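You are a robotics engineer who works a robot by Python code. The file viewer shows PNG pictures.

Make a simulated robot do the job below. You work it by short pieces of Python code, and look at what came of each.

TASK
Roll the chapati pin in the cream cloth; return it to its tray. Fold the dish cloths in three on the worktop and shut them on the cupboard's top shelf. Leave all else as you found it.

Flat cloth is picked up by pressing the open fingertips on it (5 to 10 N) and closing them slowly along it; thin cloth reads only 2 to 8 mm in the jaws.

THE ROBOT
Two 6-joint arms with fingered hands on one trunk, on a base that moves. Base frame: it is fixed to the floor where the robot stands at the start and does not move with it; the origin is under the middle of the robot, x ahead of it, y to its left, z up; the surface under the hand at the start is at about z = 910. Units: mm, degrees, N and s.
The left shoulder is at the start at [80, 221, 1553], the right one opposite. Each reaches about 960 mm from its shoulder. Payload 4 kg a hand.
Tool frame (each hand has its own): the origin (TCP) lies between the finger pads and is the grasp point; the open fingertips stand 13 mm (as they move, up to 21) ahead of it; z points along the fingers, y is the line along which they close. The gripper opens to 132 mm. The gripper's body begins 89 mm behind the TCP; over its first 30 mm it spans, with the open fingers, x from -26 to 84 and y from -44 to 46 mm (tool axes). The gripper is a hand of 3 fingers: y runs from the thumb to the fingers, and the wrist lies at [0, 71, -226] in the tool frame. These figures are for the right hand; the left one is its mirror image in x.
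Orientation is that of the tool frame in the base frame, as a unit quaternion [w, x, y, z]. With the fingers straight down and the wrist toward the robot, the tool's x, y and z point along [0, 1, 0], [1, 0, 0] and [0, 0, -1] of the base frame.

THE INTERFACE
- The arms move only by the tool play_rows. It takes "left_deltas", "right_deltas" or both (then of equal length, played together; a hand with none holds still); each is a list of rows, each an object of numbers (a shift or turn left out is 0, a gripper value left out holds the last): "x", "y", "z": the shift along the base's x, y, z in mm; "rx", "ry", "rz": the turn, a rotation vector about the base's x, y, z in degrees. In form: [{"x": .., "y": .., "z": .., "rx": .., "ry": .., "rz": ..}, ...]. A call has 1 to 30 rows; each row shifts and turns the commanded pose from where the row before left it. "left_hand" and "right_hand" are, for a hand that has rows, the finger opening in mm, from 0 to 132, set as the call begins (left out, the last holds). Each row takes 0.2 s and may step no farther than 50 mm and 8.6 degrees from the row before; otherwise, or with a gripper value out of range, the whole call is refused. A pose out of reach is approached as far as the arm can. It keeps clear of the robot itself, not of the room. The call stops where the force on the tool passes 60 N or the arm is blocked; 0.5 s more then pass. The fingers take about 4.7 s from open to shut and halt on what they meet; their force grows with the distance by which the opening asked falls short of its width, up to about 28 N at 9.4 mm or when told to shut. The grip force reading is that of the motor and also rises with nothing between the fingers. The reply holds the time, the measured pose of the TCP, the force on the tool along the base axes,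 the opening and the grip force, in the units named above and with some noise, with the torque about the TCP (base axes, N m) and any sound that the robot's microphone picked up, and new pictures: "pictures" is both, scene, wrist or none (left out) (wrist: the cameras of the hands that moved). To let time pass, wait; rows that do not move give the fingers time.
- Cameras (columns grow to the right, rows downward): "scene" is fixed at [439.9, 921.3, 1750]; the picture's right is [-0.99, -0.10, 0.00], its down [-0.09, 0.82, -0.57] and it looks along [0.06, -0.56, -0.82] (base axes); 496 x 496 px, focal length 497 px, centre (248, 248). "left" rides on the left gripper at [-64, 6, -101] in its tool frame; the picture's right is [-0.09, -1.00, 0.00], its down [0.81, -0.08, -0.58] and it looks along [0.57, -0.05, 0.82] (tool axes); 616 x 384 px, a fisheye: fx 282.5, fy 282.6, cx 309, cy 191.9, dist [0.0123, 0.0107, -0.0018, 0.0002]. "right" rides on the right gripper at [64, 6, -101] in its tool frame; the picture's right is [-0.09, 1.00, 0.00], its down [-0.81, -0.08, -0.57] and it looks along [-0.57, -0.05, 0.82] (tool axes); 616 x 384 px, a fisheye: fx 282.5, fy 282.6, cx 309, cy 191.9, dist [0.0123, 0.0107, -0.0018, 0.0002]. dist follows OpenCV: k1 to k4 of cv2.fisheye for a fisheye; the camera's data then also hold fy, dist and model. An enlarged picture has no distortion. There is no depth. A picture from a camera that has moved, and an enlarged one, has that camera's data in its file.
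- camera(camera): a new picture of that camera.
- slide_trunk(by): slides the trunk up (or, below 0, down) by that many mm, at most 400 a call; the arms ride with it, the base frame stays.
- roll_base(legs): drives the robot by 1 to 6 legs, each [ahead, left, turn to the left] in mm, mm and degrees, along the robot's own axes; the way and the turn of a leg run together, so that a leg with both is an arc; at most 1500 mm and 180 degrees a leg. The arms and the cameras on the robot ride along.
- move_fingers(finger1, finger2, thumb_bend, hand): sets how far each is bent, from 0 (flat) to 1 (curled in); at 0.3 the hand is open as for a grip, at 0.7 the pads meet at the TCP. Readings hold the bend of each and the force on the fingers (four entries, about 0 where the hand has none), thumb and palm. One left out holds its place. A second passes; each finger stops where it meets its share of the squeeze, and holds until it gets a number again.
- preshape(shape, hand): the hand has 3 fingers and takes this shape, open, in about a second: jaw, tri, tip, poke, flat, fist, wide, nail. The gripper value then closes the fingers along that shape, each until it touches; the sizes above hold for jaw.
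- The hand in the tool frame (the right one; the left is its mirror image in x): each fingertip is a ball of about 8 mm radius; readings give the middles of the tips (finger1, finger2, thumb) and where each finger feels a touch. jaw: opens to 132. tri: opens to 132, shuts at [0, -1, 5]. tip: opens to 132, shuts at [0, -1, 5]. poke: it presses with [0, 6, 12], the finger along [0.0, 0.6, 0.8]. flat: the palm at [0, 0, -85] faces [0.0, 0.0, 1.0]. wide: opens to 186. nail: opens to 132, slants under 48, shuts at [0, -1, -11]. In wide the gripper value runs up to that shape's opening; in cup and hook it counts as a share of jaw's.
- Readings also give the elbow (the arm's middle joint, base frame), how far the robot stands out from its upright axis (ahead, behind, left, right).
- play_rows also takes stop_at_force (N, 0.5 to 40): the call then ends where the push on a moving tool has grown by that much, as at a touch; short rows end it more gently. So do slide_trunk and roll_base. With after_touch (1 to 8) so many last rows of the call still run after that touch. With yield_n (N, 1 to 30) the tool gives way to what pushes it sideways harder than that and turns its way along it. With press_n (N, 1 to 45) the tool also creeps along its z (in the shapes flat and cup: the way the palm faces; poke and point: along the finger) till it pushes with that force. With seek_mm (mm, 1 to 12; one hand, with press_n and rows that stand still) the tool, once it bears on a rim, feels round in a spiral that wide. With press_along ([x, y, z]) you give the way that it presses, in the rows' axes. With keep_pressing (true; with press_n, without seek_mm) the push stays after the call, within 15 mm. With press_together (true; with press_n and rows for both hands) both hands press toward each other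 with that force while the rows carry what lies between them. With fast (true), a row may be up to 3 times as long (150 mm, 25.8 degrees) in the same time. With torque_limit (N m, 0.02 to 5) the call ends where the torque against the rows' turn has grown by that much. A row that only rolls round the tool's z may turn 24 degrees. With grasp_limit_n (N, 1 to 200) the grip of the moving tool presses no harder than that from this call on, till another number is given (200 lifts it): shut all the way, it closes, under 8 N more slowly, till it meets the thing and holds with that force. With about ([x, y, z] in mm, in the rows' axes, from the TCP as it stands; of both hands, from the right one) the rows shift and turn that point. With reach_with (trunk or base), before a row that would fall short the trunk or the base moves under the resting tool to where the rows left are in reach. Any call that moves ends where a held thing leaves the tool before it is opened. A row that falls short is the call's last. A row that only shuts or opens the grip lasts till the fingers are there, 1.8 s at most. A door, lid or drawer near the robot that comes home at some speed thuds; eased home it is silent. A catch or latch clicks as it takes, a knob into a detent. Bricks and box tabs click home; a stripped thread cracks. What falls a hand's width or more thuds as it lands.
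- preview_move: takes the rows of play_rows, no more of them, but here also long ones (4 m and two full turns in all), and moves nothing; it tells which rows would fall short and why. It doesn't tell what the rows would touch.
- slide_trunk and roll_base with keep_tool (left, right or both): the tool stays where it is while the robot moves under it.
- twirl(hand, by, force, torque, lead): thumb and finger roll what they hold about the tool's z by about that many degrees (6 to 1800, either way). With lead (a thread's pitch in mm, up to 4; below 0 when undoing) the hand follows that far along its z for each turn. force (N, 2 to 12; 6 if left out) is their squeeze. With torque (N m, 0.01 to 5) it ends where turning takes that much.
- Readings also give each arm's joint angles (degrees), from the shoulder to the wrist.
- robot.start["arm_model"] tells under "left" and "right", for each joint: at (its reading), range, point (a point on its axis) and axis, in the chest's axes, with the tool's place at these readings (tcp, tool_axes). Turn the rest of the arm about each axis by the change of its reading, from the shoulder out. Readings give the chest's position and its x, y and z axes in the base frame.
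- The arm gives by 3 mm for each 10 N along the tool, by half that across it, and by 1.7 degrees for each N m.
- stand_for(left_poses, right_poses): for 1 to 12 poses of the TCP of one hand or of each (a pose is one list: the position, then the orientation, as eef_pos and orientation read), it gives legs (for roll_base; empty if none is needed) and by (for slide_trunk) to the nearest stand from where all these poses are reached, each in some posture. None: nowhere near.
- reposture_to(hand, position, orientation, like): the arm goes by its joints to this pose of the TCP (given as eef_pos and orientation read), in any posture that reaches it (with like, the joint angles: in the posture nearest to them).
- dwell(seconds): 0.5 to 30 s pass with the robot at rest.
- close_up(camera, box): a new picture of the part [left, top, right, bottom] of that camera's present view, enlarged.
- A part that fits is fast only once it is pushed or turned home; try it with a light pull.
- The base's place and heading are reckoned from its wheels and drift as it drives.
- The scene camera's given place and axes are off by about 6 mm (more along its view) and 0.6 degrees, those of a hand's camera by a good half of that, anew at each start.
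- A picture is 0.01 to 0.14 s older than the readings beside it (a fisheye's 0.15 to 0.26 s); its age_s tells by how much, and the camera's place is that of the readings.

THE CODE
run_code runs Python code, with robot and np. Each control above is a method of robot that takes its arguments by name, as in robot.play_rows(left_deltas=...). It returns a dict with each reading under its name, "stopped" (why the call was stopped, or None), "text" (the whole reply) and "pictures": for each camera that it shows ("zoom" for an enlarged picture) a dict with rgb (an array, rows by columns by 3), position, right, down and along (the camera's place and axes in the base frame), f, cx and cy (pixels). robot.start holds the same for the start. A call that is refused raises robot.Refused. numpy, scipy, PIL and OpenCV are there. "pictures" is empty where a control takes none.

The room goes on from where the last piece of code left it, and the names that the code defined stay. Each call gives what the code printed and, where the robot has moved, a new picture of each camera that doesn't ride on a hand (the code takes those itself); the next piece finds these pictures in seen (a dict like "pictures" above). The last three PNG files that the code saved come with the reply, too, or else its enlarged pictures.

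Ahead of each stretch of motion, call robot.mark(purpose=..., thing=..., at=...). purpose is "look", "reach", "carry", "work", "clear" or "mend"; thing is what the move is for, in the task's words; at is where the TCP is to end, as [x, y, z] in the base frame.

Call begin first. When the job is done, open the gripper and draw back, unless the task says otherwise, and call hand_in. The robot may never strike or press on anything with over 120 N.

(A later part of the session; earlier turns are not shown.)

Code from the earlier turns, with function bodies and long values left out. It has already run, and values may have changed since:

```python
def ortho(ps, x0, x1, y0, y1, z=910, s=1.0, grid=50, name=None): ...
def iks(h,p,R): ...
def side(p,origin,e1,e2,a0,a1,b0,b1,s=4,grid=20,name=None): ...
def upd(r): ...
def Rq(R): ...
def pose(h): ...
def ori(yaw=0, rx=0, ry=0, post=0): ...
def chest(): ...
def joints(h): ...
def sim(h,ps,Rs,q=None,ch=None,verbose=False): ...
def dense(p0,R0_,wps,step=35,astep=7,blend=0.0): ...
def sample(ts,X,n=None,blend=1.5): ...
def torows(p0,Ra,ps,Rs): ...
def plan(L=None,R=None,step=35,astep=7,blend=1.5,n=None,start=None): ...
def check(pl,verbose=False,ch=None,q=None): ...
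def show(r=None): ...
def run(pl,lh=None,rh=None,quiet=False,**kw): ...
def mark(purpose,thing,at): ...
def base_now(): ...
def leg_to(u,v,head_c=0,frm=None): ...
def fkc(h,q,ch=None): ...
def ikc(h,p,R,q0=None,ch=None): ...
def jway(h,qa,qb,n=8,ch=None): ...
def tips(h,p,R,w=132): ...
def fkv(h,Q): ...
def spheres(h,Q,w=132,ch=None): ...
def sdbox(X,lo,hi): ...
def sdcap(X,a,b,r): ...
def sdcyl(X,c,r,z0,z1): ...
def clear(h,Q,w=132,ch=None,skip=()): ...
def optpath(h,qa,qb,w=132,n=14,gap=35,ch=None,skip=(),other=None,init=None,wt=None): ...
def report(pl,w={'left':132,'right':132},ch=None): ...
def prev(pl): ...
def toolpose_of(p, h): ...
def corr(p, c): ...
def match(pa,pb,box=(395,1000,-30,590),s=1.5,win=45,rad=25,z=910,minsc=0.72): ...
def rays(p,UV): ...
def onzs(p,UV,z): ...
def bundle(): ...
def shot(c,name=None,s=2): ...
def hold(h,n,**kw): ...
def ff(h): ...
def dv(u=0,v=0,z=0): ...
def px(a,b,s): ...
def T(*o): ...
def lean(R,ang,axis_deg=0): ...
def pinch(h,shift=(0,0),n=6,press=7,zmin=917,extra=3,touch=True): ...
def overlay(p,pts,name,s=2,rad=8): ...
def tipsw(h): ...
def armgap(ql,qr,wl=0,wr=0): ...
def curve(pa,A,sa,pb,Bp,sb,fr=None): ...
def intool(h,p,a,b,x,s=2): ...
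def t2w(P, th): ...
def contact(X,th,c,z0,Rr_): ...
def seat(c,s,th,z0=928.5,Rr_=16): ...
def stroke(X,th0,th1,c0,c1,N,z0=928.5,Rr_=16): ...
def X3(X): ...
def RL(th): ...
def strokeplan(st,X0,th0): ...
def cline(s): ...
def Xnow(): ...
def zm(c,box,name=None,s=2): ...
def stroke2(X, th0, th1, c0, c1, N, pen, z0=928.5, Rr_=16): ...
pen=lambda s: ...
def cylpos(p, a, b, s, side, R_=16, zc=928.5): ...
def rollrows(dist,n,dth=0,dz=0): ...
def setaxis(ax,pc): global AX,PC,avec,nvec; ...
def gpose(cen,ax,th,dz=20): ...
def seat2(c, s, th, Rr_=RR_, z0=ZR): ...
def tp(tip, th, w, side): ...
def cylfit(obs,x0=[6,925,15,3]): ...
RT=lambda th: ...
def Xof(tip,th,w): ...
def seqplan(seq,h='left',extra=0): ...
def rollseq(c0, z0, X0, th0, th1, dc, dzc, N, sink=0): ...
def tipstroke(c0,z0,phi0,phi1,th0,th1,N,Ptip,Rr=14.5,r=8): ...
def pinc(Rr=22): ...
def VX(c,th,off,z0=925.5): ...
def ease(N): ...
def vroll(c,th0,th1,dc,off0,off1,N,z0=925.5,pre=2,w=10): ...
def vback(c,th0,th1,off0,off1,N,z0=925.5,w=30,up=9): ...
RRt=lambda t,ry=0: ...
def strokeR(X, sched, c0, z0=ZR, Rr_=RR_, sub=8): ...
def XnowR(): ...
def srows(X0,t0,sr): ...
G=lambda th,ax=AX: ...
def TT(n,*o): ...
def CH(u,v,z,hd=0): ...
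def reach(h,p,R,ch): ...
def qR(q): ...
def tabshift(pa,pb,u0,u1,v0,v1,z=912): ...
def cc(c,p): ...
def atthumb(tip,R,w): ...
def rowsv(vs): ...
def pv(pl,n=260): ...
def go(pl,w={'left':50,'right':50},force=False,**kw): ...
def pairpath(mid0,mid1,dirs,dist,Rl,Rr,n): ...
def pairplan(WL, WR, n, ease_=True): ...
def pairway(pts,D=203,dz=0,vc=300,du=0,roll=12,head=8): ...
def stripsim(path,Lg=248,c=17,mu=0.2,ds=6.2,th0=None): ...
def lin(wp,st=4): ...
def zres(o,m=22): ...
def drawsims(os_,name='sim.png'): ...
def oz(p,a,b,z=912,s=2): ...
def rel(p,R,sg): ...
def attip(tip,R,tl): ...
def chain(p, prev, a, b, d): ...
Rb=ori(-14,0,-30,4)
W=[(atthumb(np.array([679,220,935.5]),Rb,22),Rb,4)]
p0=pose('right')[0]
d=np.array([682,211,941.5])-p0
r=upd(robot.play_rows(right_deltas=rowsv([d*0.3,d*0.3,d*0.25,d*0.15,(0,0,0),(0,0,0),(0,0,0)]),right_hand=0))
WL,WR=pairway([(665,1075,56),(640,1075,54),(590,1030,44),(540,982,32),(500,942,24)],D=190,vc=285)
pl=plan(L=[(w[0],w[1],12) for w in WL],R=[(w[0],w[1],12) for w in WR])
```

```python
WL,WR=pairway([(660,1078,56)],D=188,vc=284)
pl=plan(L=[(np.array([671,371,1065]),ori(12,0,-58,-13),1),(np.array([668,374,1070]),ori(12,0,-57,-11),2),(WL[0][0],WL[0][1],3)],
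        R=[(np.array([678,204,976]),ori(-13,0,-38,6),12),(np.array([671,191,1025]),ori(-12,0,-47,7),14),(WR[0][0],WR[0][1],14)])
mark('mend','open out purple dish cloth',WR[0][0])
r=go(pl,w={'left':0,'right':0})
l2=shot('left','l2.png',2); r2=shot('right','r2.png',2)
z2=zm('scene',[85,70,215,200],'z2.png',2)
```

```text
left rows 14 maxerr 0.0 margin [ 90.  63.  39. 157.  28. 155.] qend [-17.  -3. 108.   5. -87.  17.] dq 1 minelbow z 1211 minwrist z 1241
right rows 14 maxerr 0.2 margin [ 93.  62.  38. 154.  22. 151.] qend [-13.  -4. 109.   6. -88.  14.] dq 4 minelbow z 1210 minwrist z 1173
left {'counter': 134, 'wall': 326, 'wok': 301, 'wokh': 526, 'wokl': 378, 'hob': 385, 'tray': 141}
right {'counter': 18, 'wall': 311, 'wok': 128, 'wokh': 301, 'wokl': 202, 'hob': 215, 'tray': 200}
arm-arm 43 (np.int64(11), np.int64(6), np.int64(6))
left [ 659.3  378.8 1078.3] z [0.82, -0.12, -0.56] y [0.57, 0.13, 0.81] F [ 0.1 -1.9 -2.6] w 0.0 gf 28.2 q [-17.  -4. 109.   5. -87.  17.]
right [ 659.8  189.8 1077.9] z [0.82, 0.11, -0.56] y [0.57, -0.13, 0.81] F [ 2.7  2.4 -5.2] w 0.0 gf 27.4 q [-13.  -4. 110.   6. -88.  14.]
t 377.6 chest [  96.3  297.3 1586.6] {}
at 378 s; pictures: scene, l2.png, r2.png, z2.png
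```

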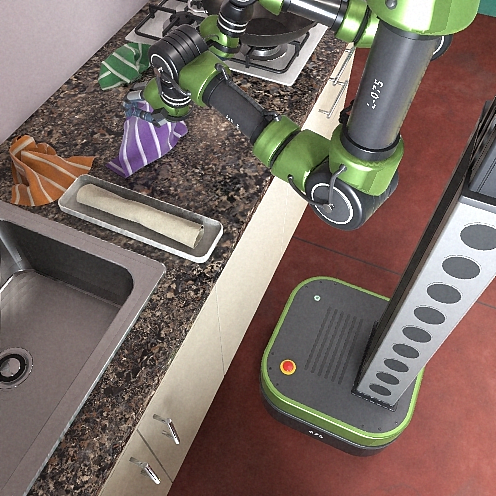

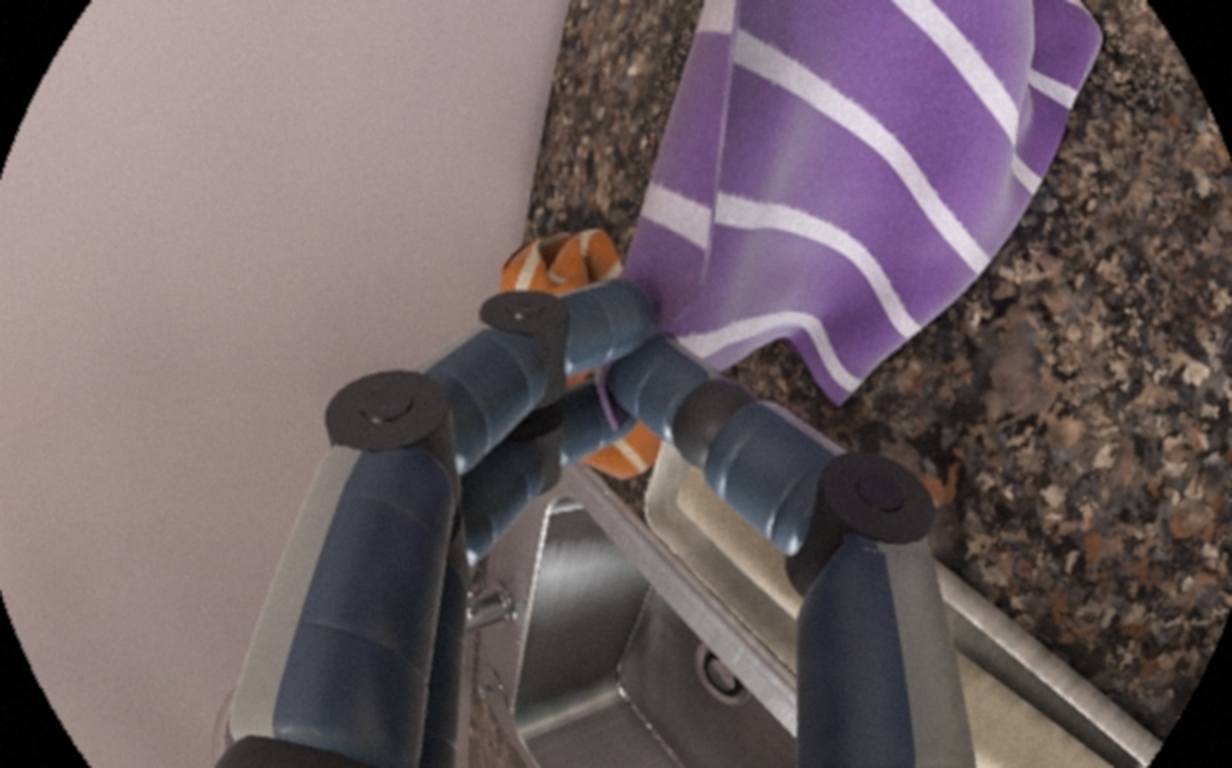

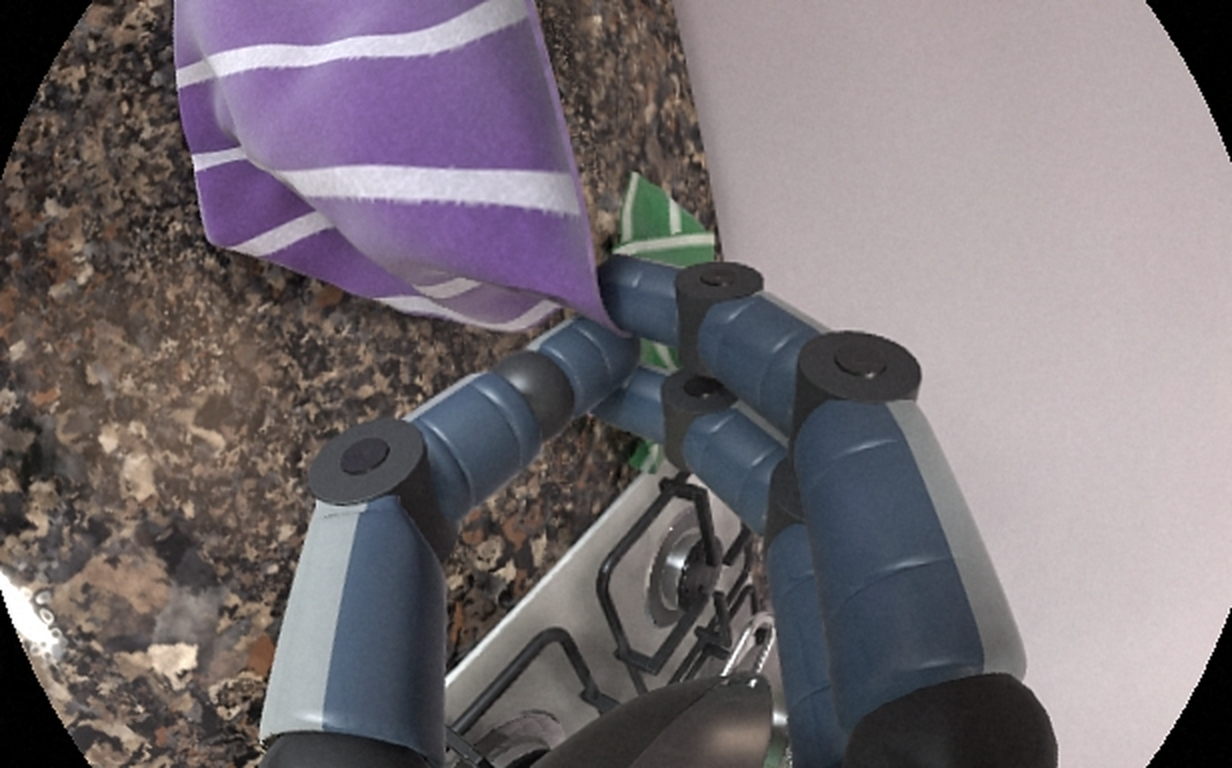

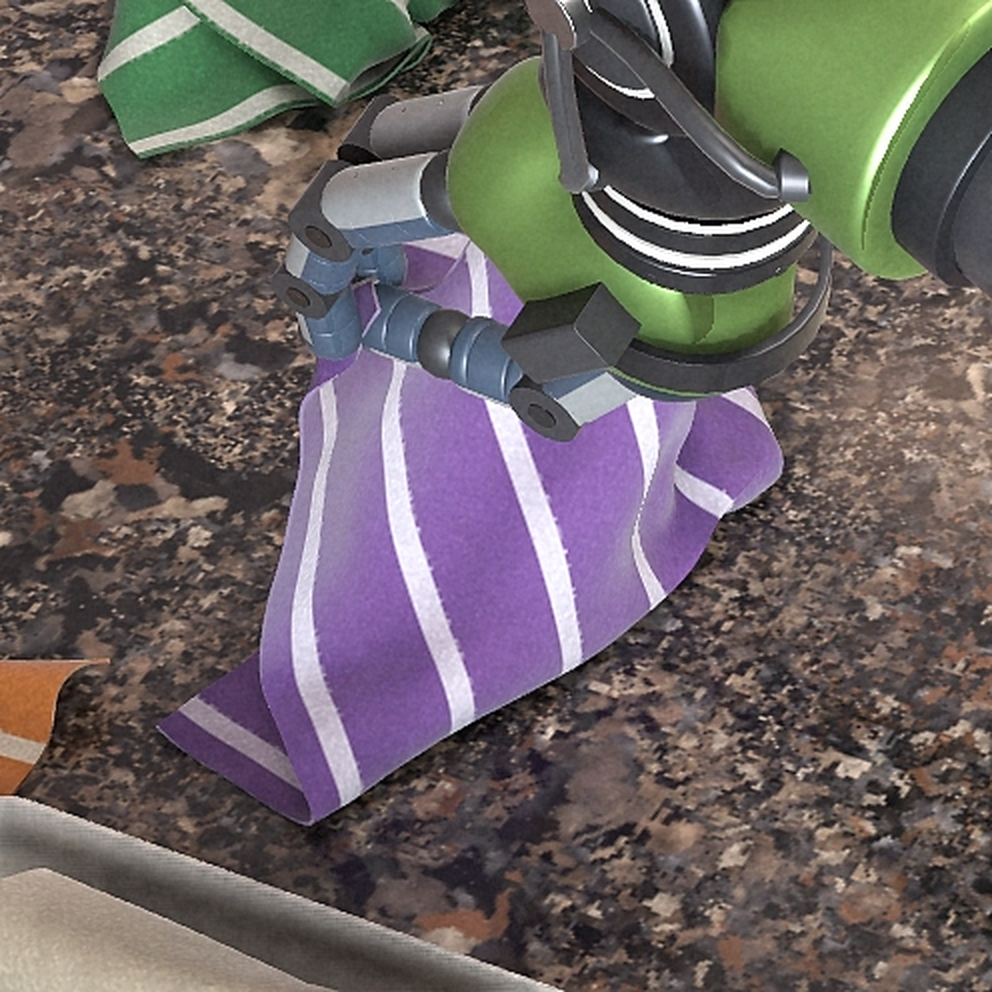

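```python
WL,WR=pairway([(632,1080,53),(585,1035,44),(535,985,33),(498,948,26)],D=189,vc=284)
pl=pairplan(WL,WR,16)
mark('mend','open out purple dish cloth',(498,284,948))
r=go(pl,w={'left':0,'right':0})
l2=shot('left','l2.png',2); r2=shot('right','r2.png',2)
z2=zm('scene',[90,70,240,220],'z2.png',2)
```

```text
left rows 16 maxerr 0.2 margin [ 85.  56.  35. 153.  13. 146.] qend [ -22.  -10.  101.   11. -102.   26.] dq 2 minelbow z 1210 minwrist z 1181
right rows 16 maxerr 0.2 margin [ 89.  55.  34. 154.  12. 150.] qend [ -18.  -11.  102.   10. -103.   22.] dq 2 minelbow z 1210 minwrist z 1181
left {'counter': 21, 'wall': 342, 'wok': 301, 'wokh': 499, 'wokl': 388, 'hob': 355, 'tray': 63}
right {'counter': 21, 'wall': 341, 'wok': 141, 'wokh': 309, 'wokl': 214, 'hob': 200, 'tray': 222}
arm-arm 31 (np.int64(15), np.int64(6), np.int64(6))
left [498.  378.7 947.6] z [0.43, -0.06, -0.9] y [0.9, 0.09, 0.42] F [ 0.2 -0.8 -1.2] w 0.0 gf 28.3 q [ -22.  -10.  102.   11. -103.   26.]
right [498.1 189.2 948.4] z [0.43, 0.07, -0.9] y [0.9, -0.09, 0.43] F [ 3.4  3.8 -3. ] w 0.0 gf 28.0 q [ -18.  -12.  103.   10. -103.   21.]
t 381.7 chest [  95.8  297.3 1586.6] {}
at 382 s; pictures: scene, l2.png, r2.png, z2.png
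```

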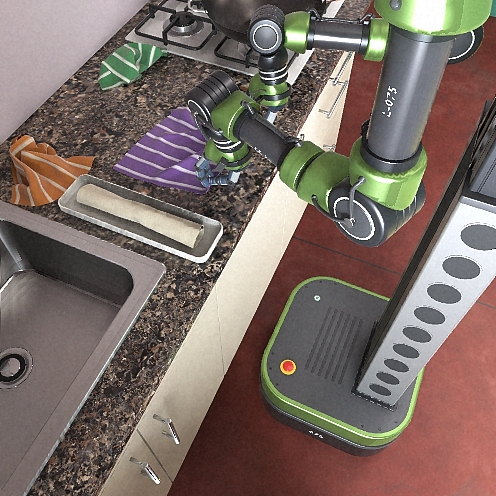

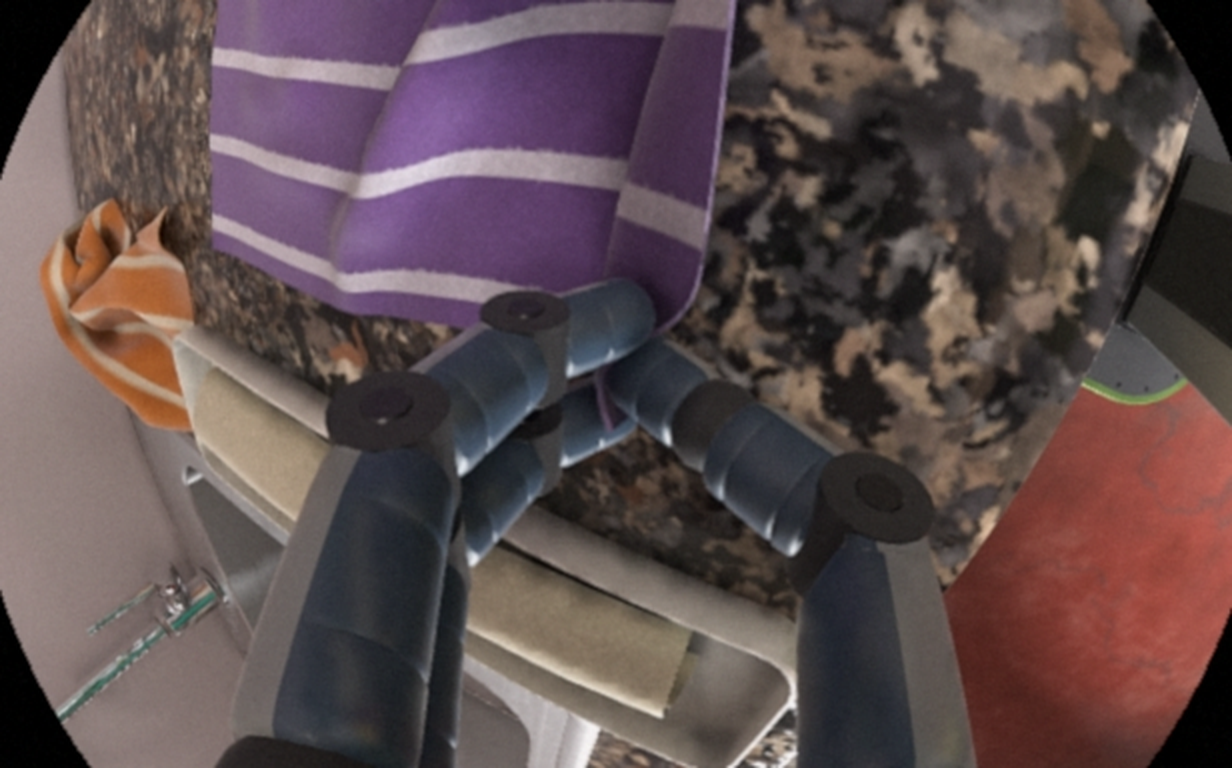

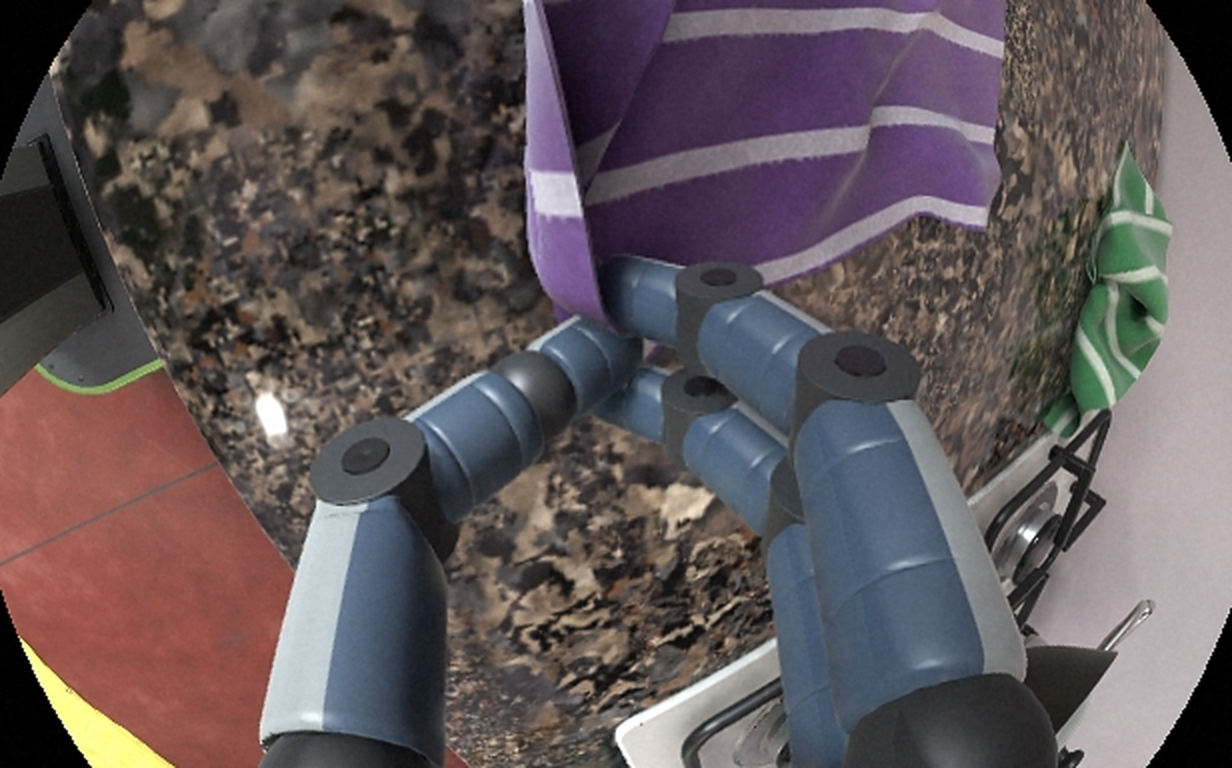

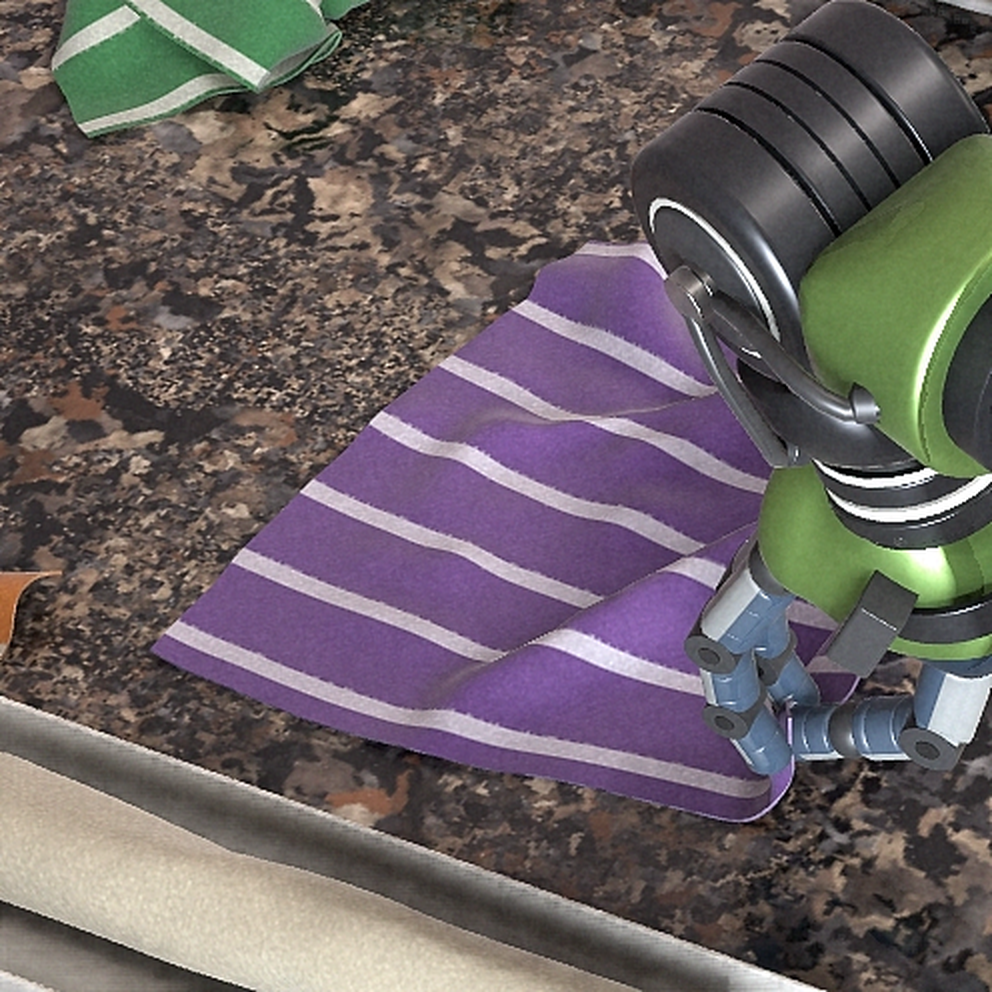

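```python
o1=ortho([z2],440,780,110,450,z=914,s=2.5,grid=50,name='o1.png')
o2=ortho([r2],440,780,110,450,z=914,s=2.5,grid=50,name='o2.png')
o3=ortho([l2],440,780,110,450,z=914,s=2.5,grid=50,name='o3.png')
```

```text
at 382 s; pictures: o1.png, o2.png, o3.png
```

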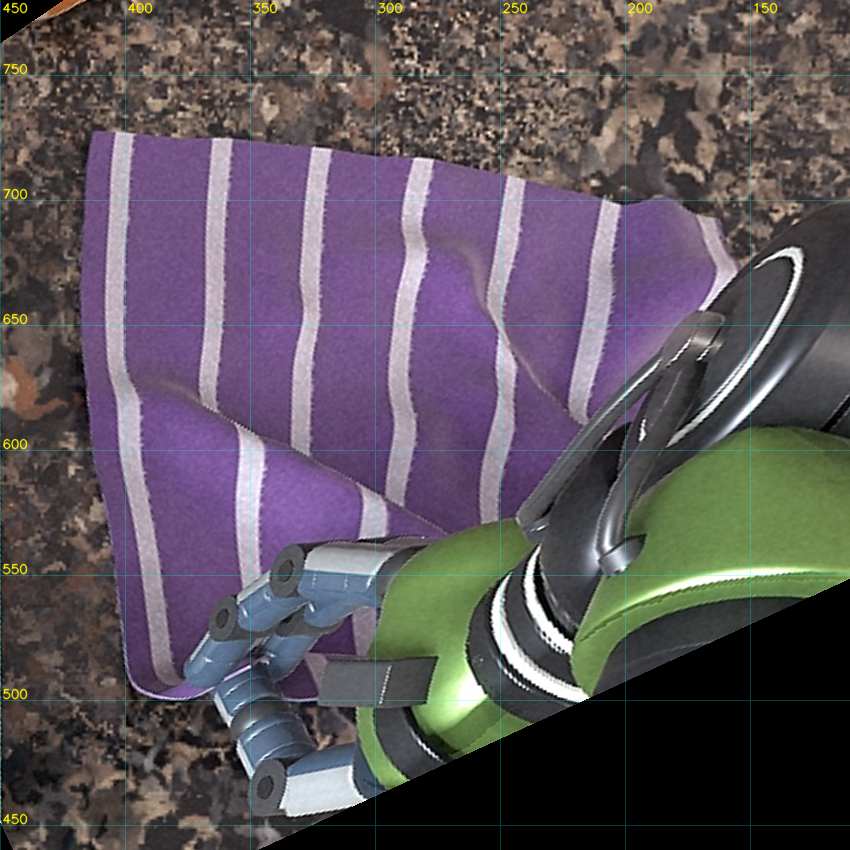

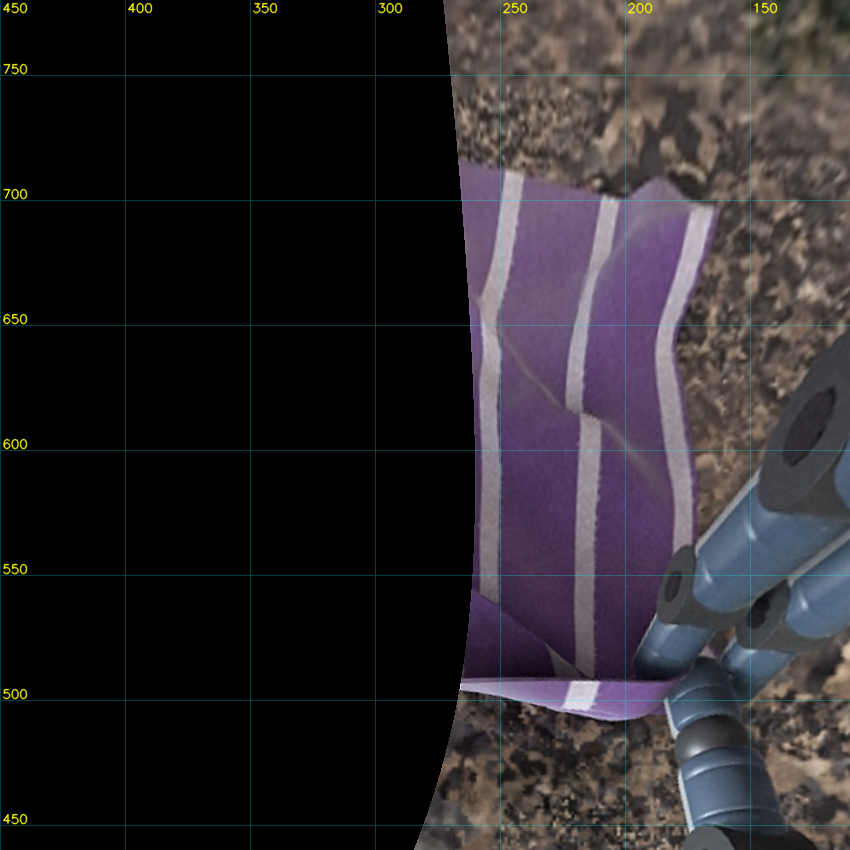

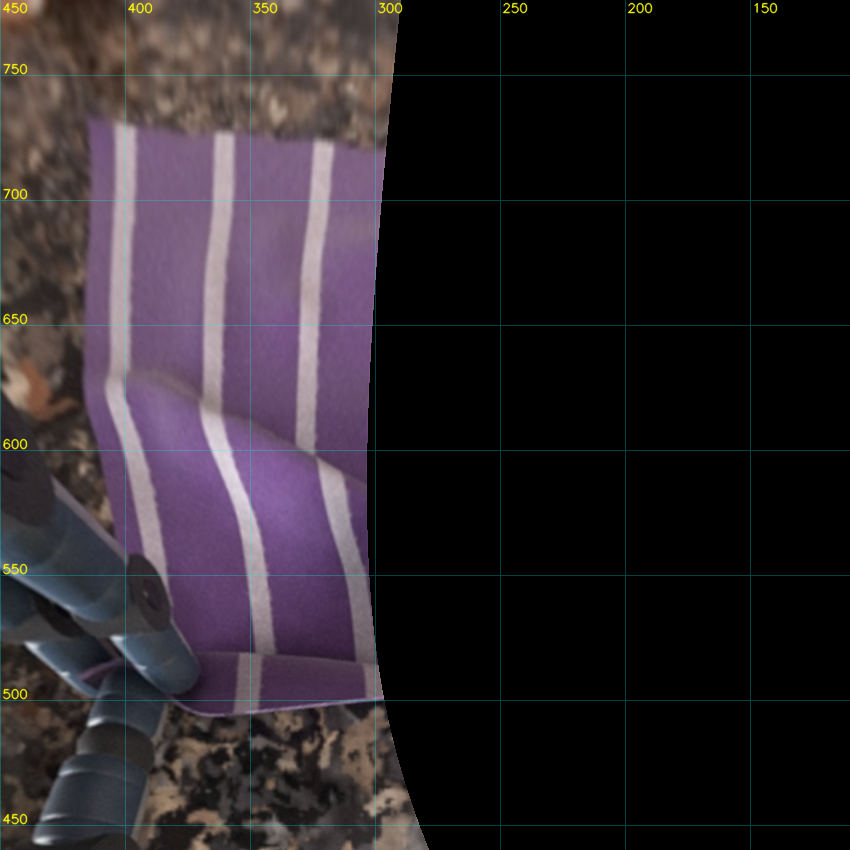

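```python
WL,WR=pairway([(490,944,25),(482,940,24)],D=190,vc=308)
WL[0][0][1]-=11; WR[0][0][1]-=11
pl=pairplan(WL,WR,6)
mark('mend','open out purple dish cloth',(482,308,940))
r=go(pl,w={'left':0,'right':0})
l2=shot('left','l2.png',2); r2=shot('right','r2.png',2)
z2=zm('scene',[90,70,240,220],'z2.png',2)
```

```text
left rows 6 maxerr 0.1 margin [ 85.  54.  45. 153.  12. 147.] qend [ -18.  -12.  102.   11. -103.   22.] dq 1 minelbow z 1211 minwrist z 1174
right rows 6 maxerr 0.1 margin [ 84.  55.  45. 152.  12. 145.] qend [ -23.  -11.  101.   12. -103.   27.] dq 1 minelbow z 1211 minwrist z 1174
left {'counter': 14, 'wall': 481, 'wok': 308, 'wokh': 502, 'wokl': 435, 'hob': 357, 'tray': 37}
right {'counter': 14, 'wall': 483, 'wok': 149, 'wokh': 312, 'wokl': 296, 'hob': 202, 'tray': 198}
arm-arm 31 (np.int64(5), np.int64(6), np.int64(6))
left [481.9 402.3 940.4] z [0.41, -0.05, -0.91] y [0.91, 0.08, 0.4] F [ 0.3 -0.6 -1.4] w 0.0 gf 27.1 q [ -19.  -13.  103.   11. -103.   23.]
right [482.4 213.1 940.1] z [0.4, 0.06, -0.91] y [0.91, -0.07, 0.4] F [ 2.9  3.8 -3. ] w 0.0 gf 28.0 q [ -23.  -11.  102.   11. -103.   26.]
t 383.6 chest [  95.8  297.5 1586.6] {}
at 384 s; pictures: scene, l2.png, r2.png, z2.png
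```

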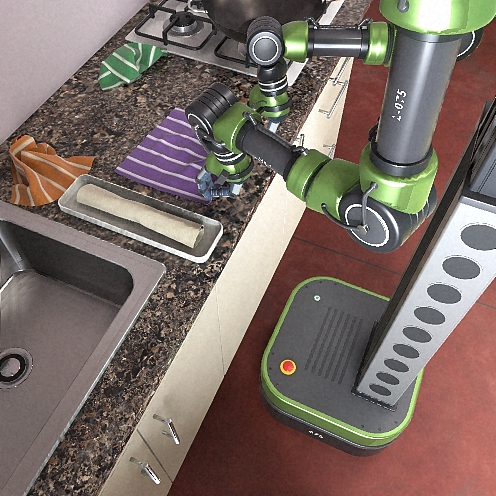

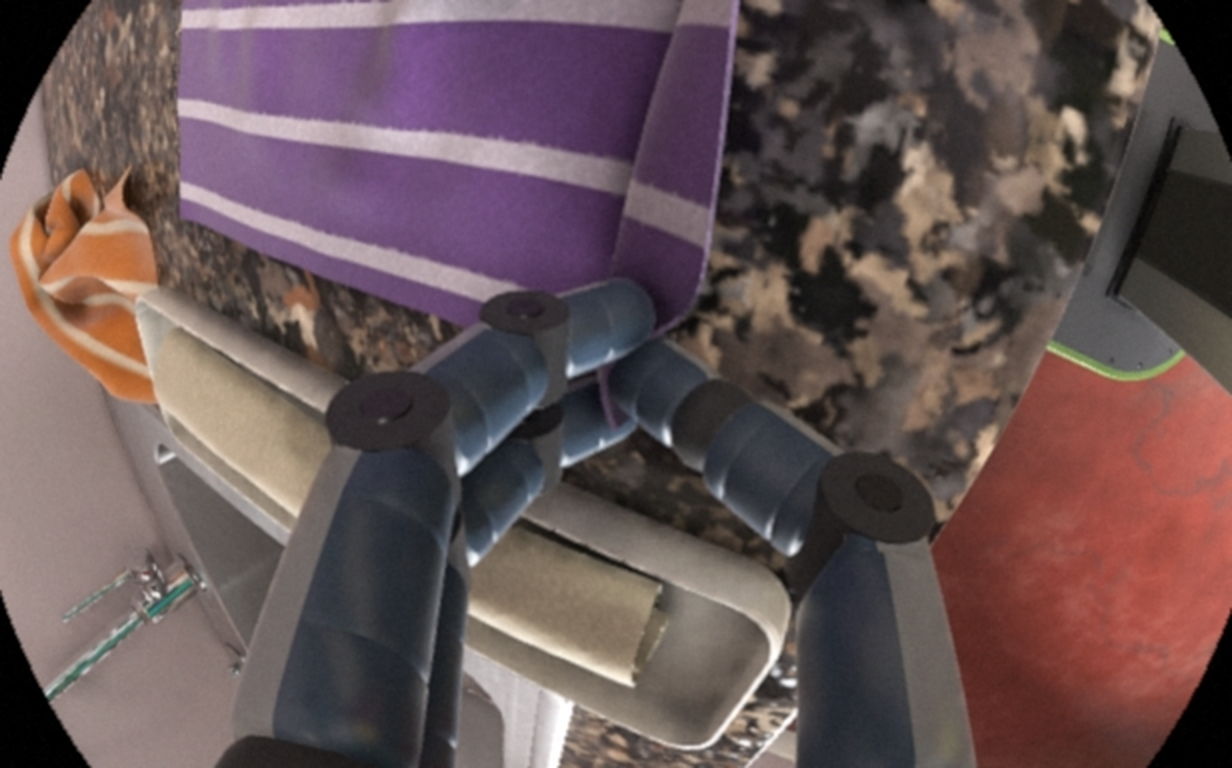

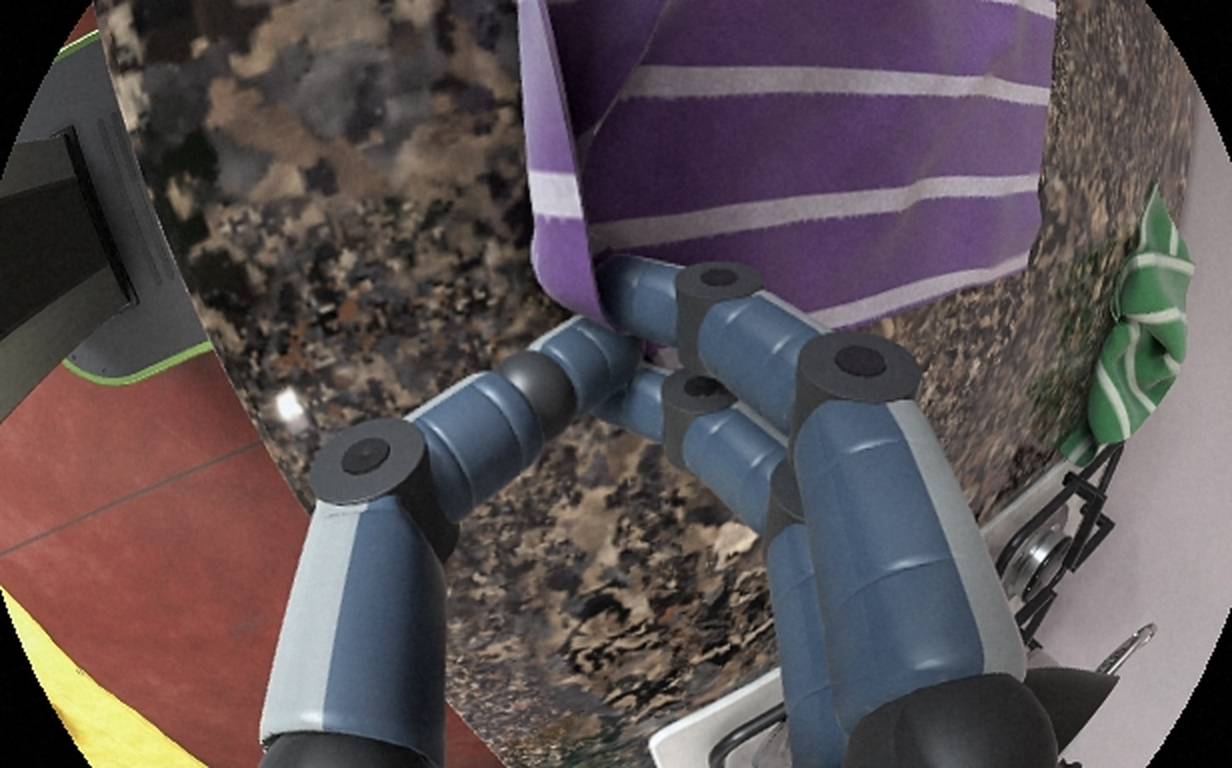

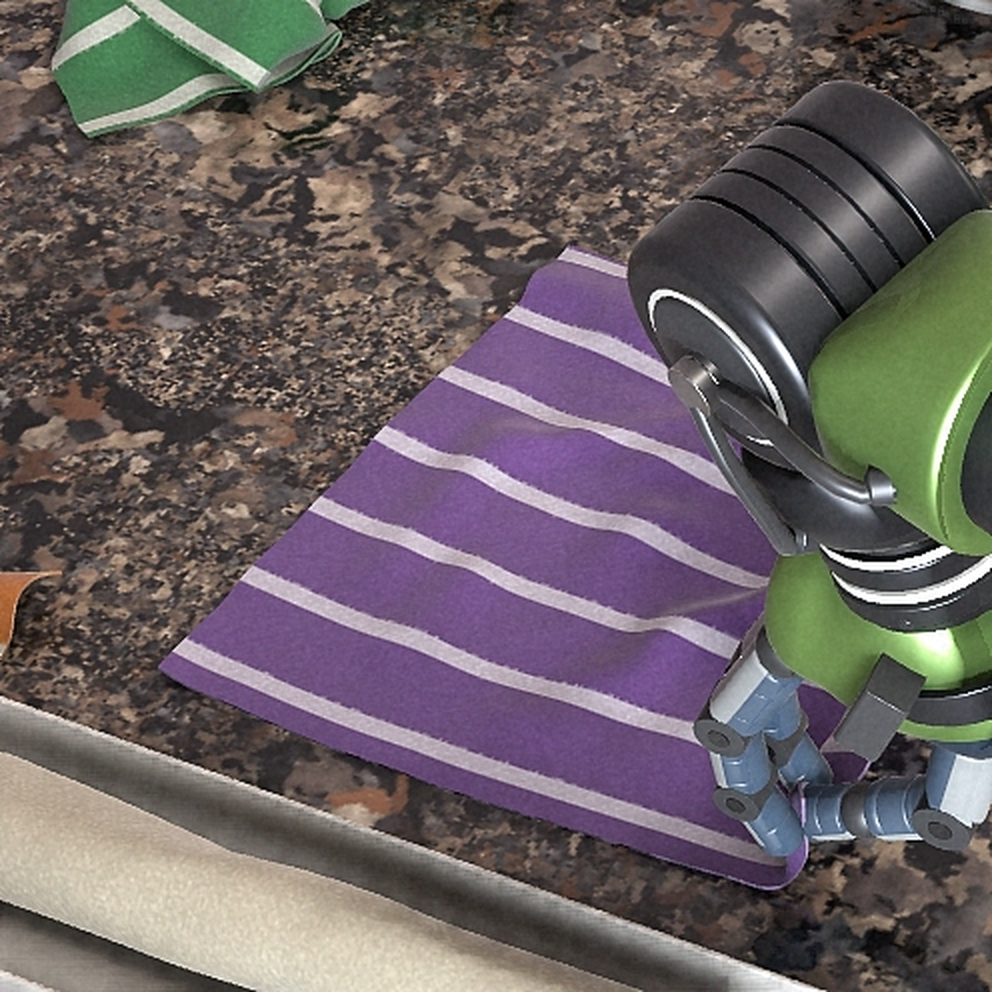

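```python
o1=ortho([z2],440,780,110,450,z=914,s=2.5,grid=50,name='o1.png')
o2=ortho([r2],440,780,110,450,z=914,s=2.5,grid=50,name='o2.png')
zr=zm('right',[230,40,400,210],'zr.png',2)
```

```text
at 384 s; pictures: o1.png, o2.png, zr.png
```

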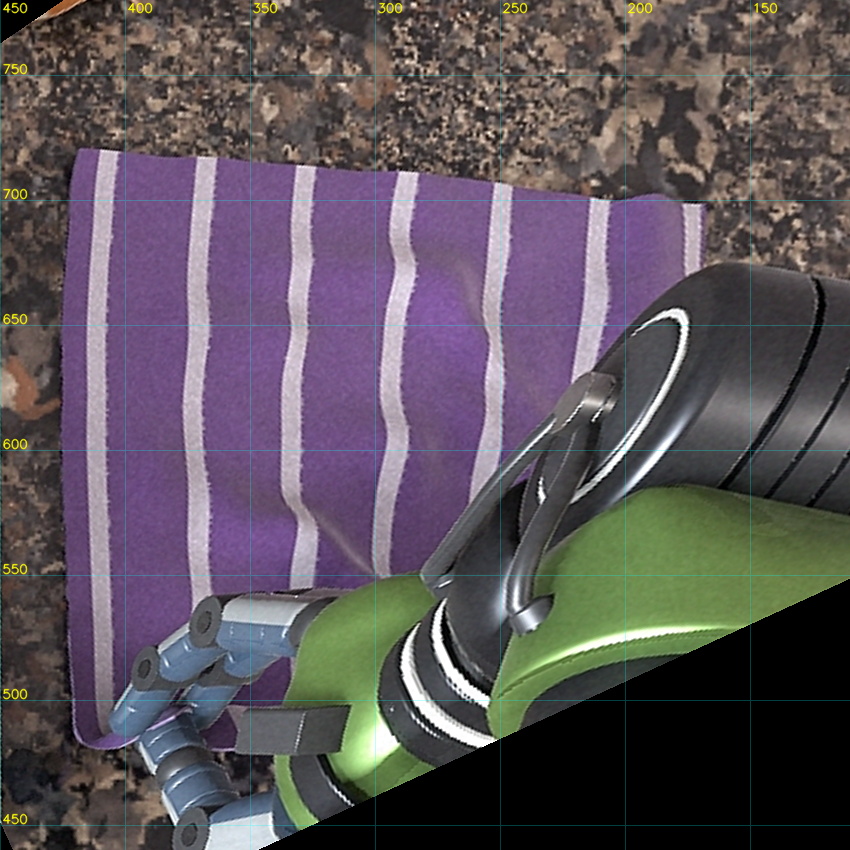

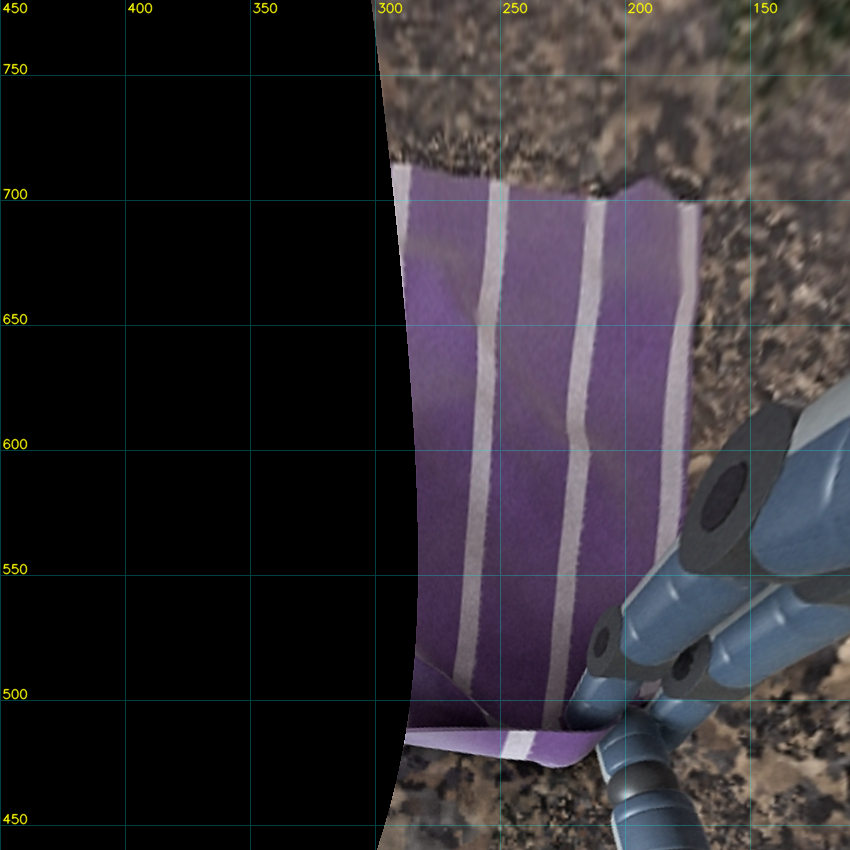

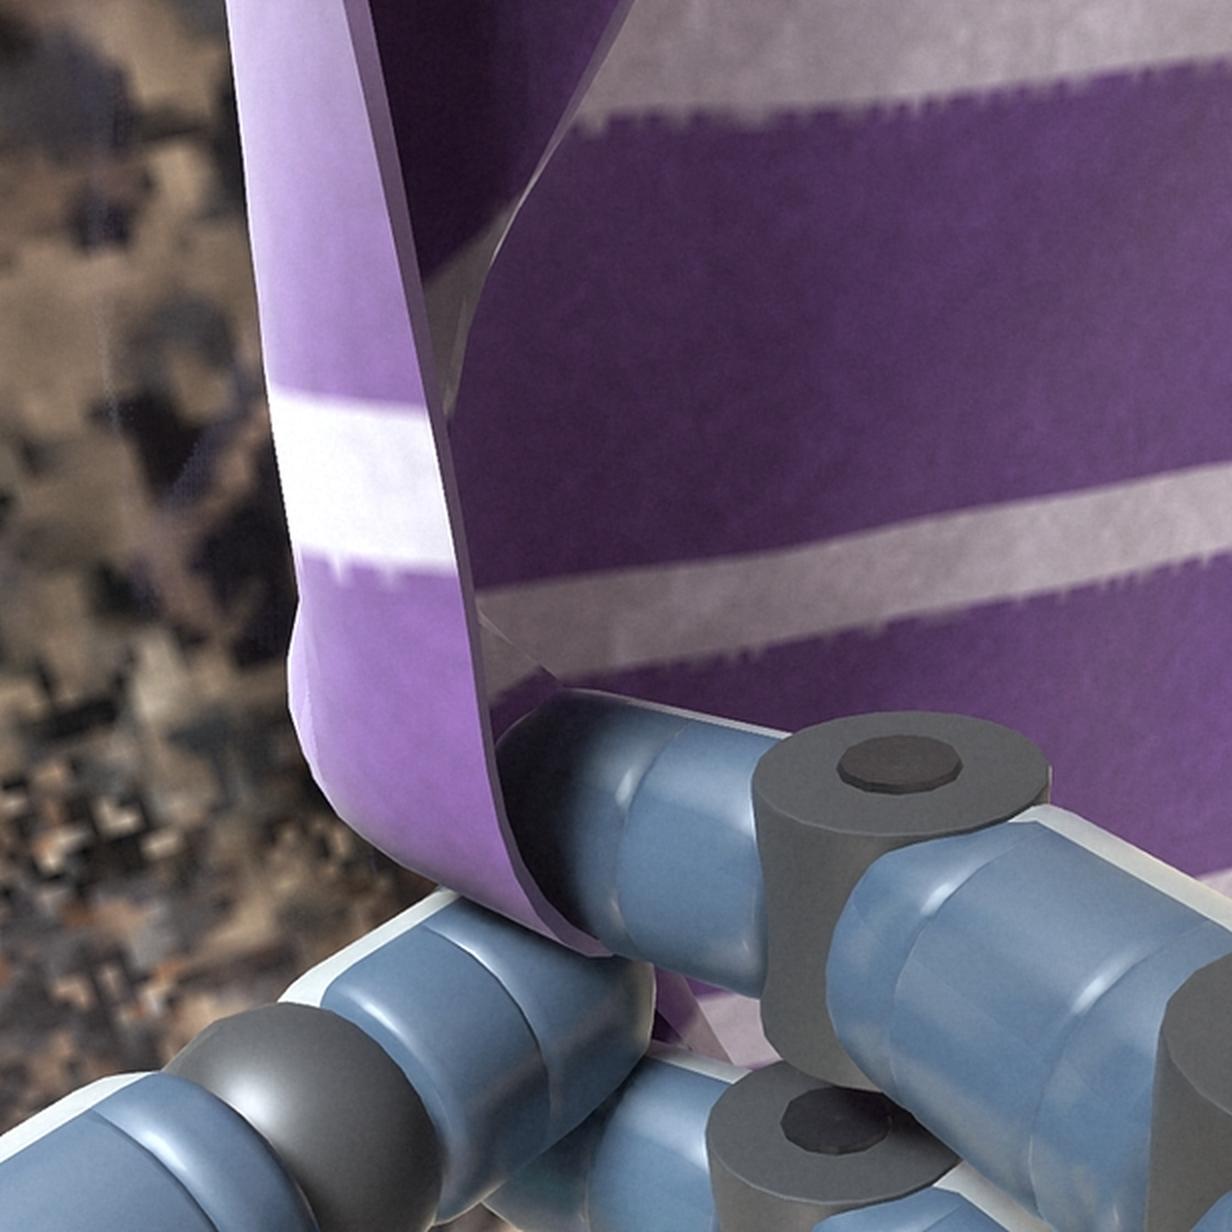

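```python
pR,RR_=pose('right'); th=tipsw('right')[2]; print(th)
Rr=ori(-12,0,-30,8)
p1=atthumb(th+[-6,0,-1],Rr,30)
pl=plan(R=[(p1,Rr,3)],n=6)
mark('mend','purple dish cloth, right top corner',p1)
r=go(pl,w={'left':0,'right':30},rh=30)
print(tipsw('right'))
r2=shot('right','r2.png',2); zr=zm('right',[200,40,420,260],'zr.png',2)
```

```text
[479.3 213.  935.8]
right rows 6 maxerr 0.1 margin [ 84.  53.  43. 153.  12. 146.] qend [-23. -13. 104.  10. -98.  26.] dq 1 minelbow z 1211 minwrist z 1175
right {'counter': 8, 'wall': 491, 'wok': 168, 'wokh': 312, 'wokl': 314, 'hob': 221, 'tray': 198}
arm-arm 28 (np.int64(0), np.int64(6), np.int64(6))
left [481.8 402.2 940.5] z [0.41, -0.05, -0.91] y [0.91, 0.08, 0.4] F [ 0.2 -0.6 -1.2] w 0.0 gf 27.7 q [ -19.  -13.  103.   11. -103.   23.]
right [491.9 211.  950.1] z [0.49, 0.07, -0.87] y [0.87, -0.09, 0.49] F [ 2.6  3.6 -3.8] w 30.4 gf 0.0 q [-23. -14. 105.  10. -98.  26.]
t 385.3 chest [  95.7  297.4 1586.6] {}
[[515.  221.5 958.3]
 [514.3 197.4 956.2]
 [473.5 213.6 935.5]]
at 385 s; pictures: scene, r2.png, zr.png
```

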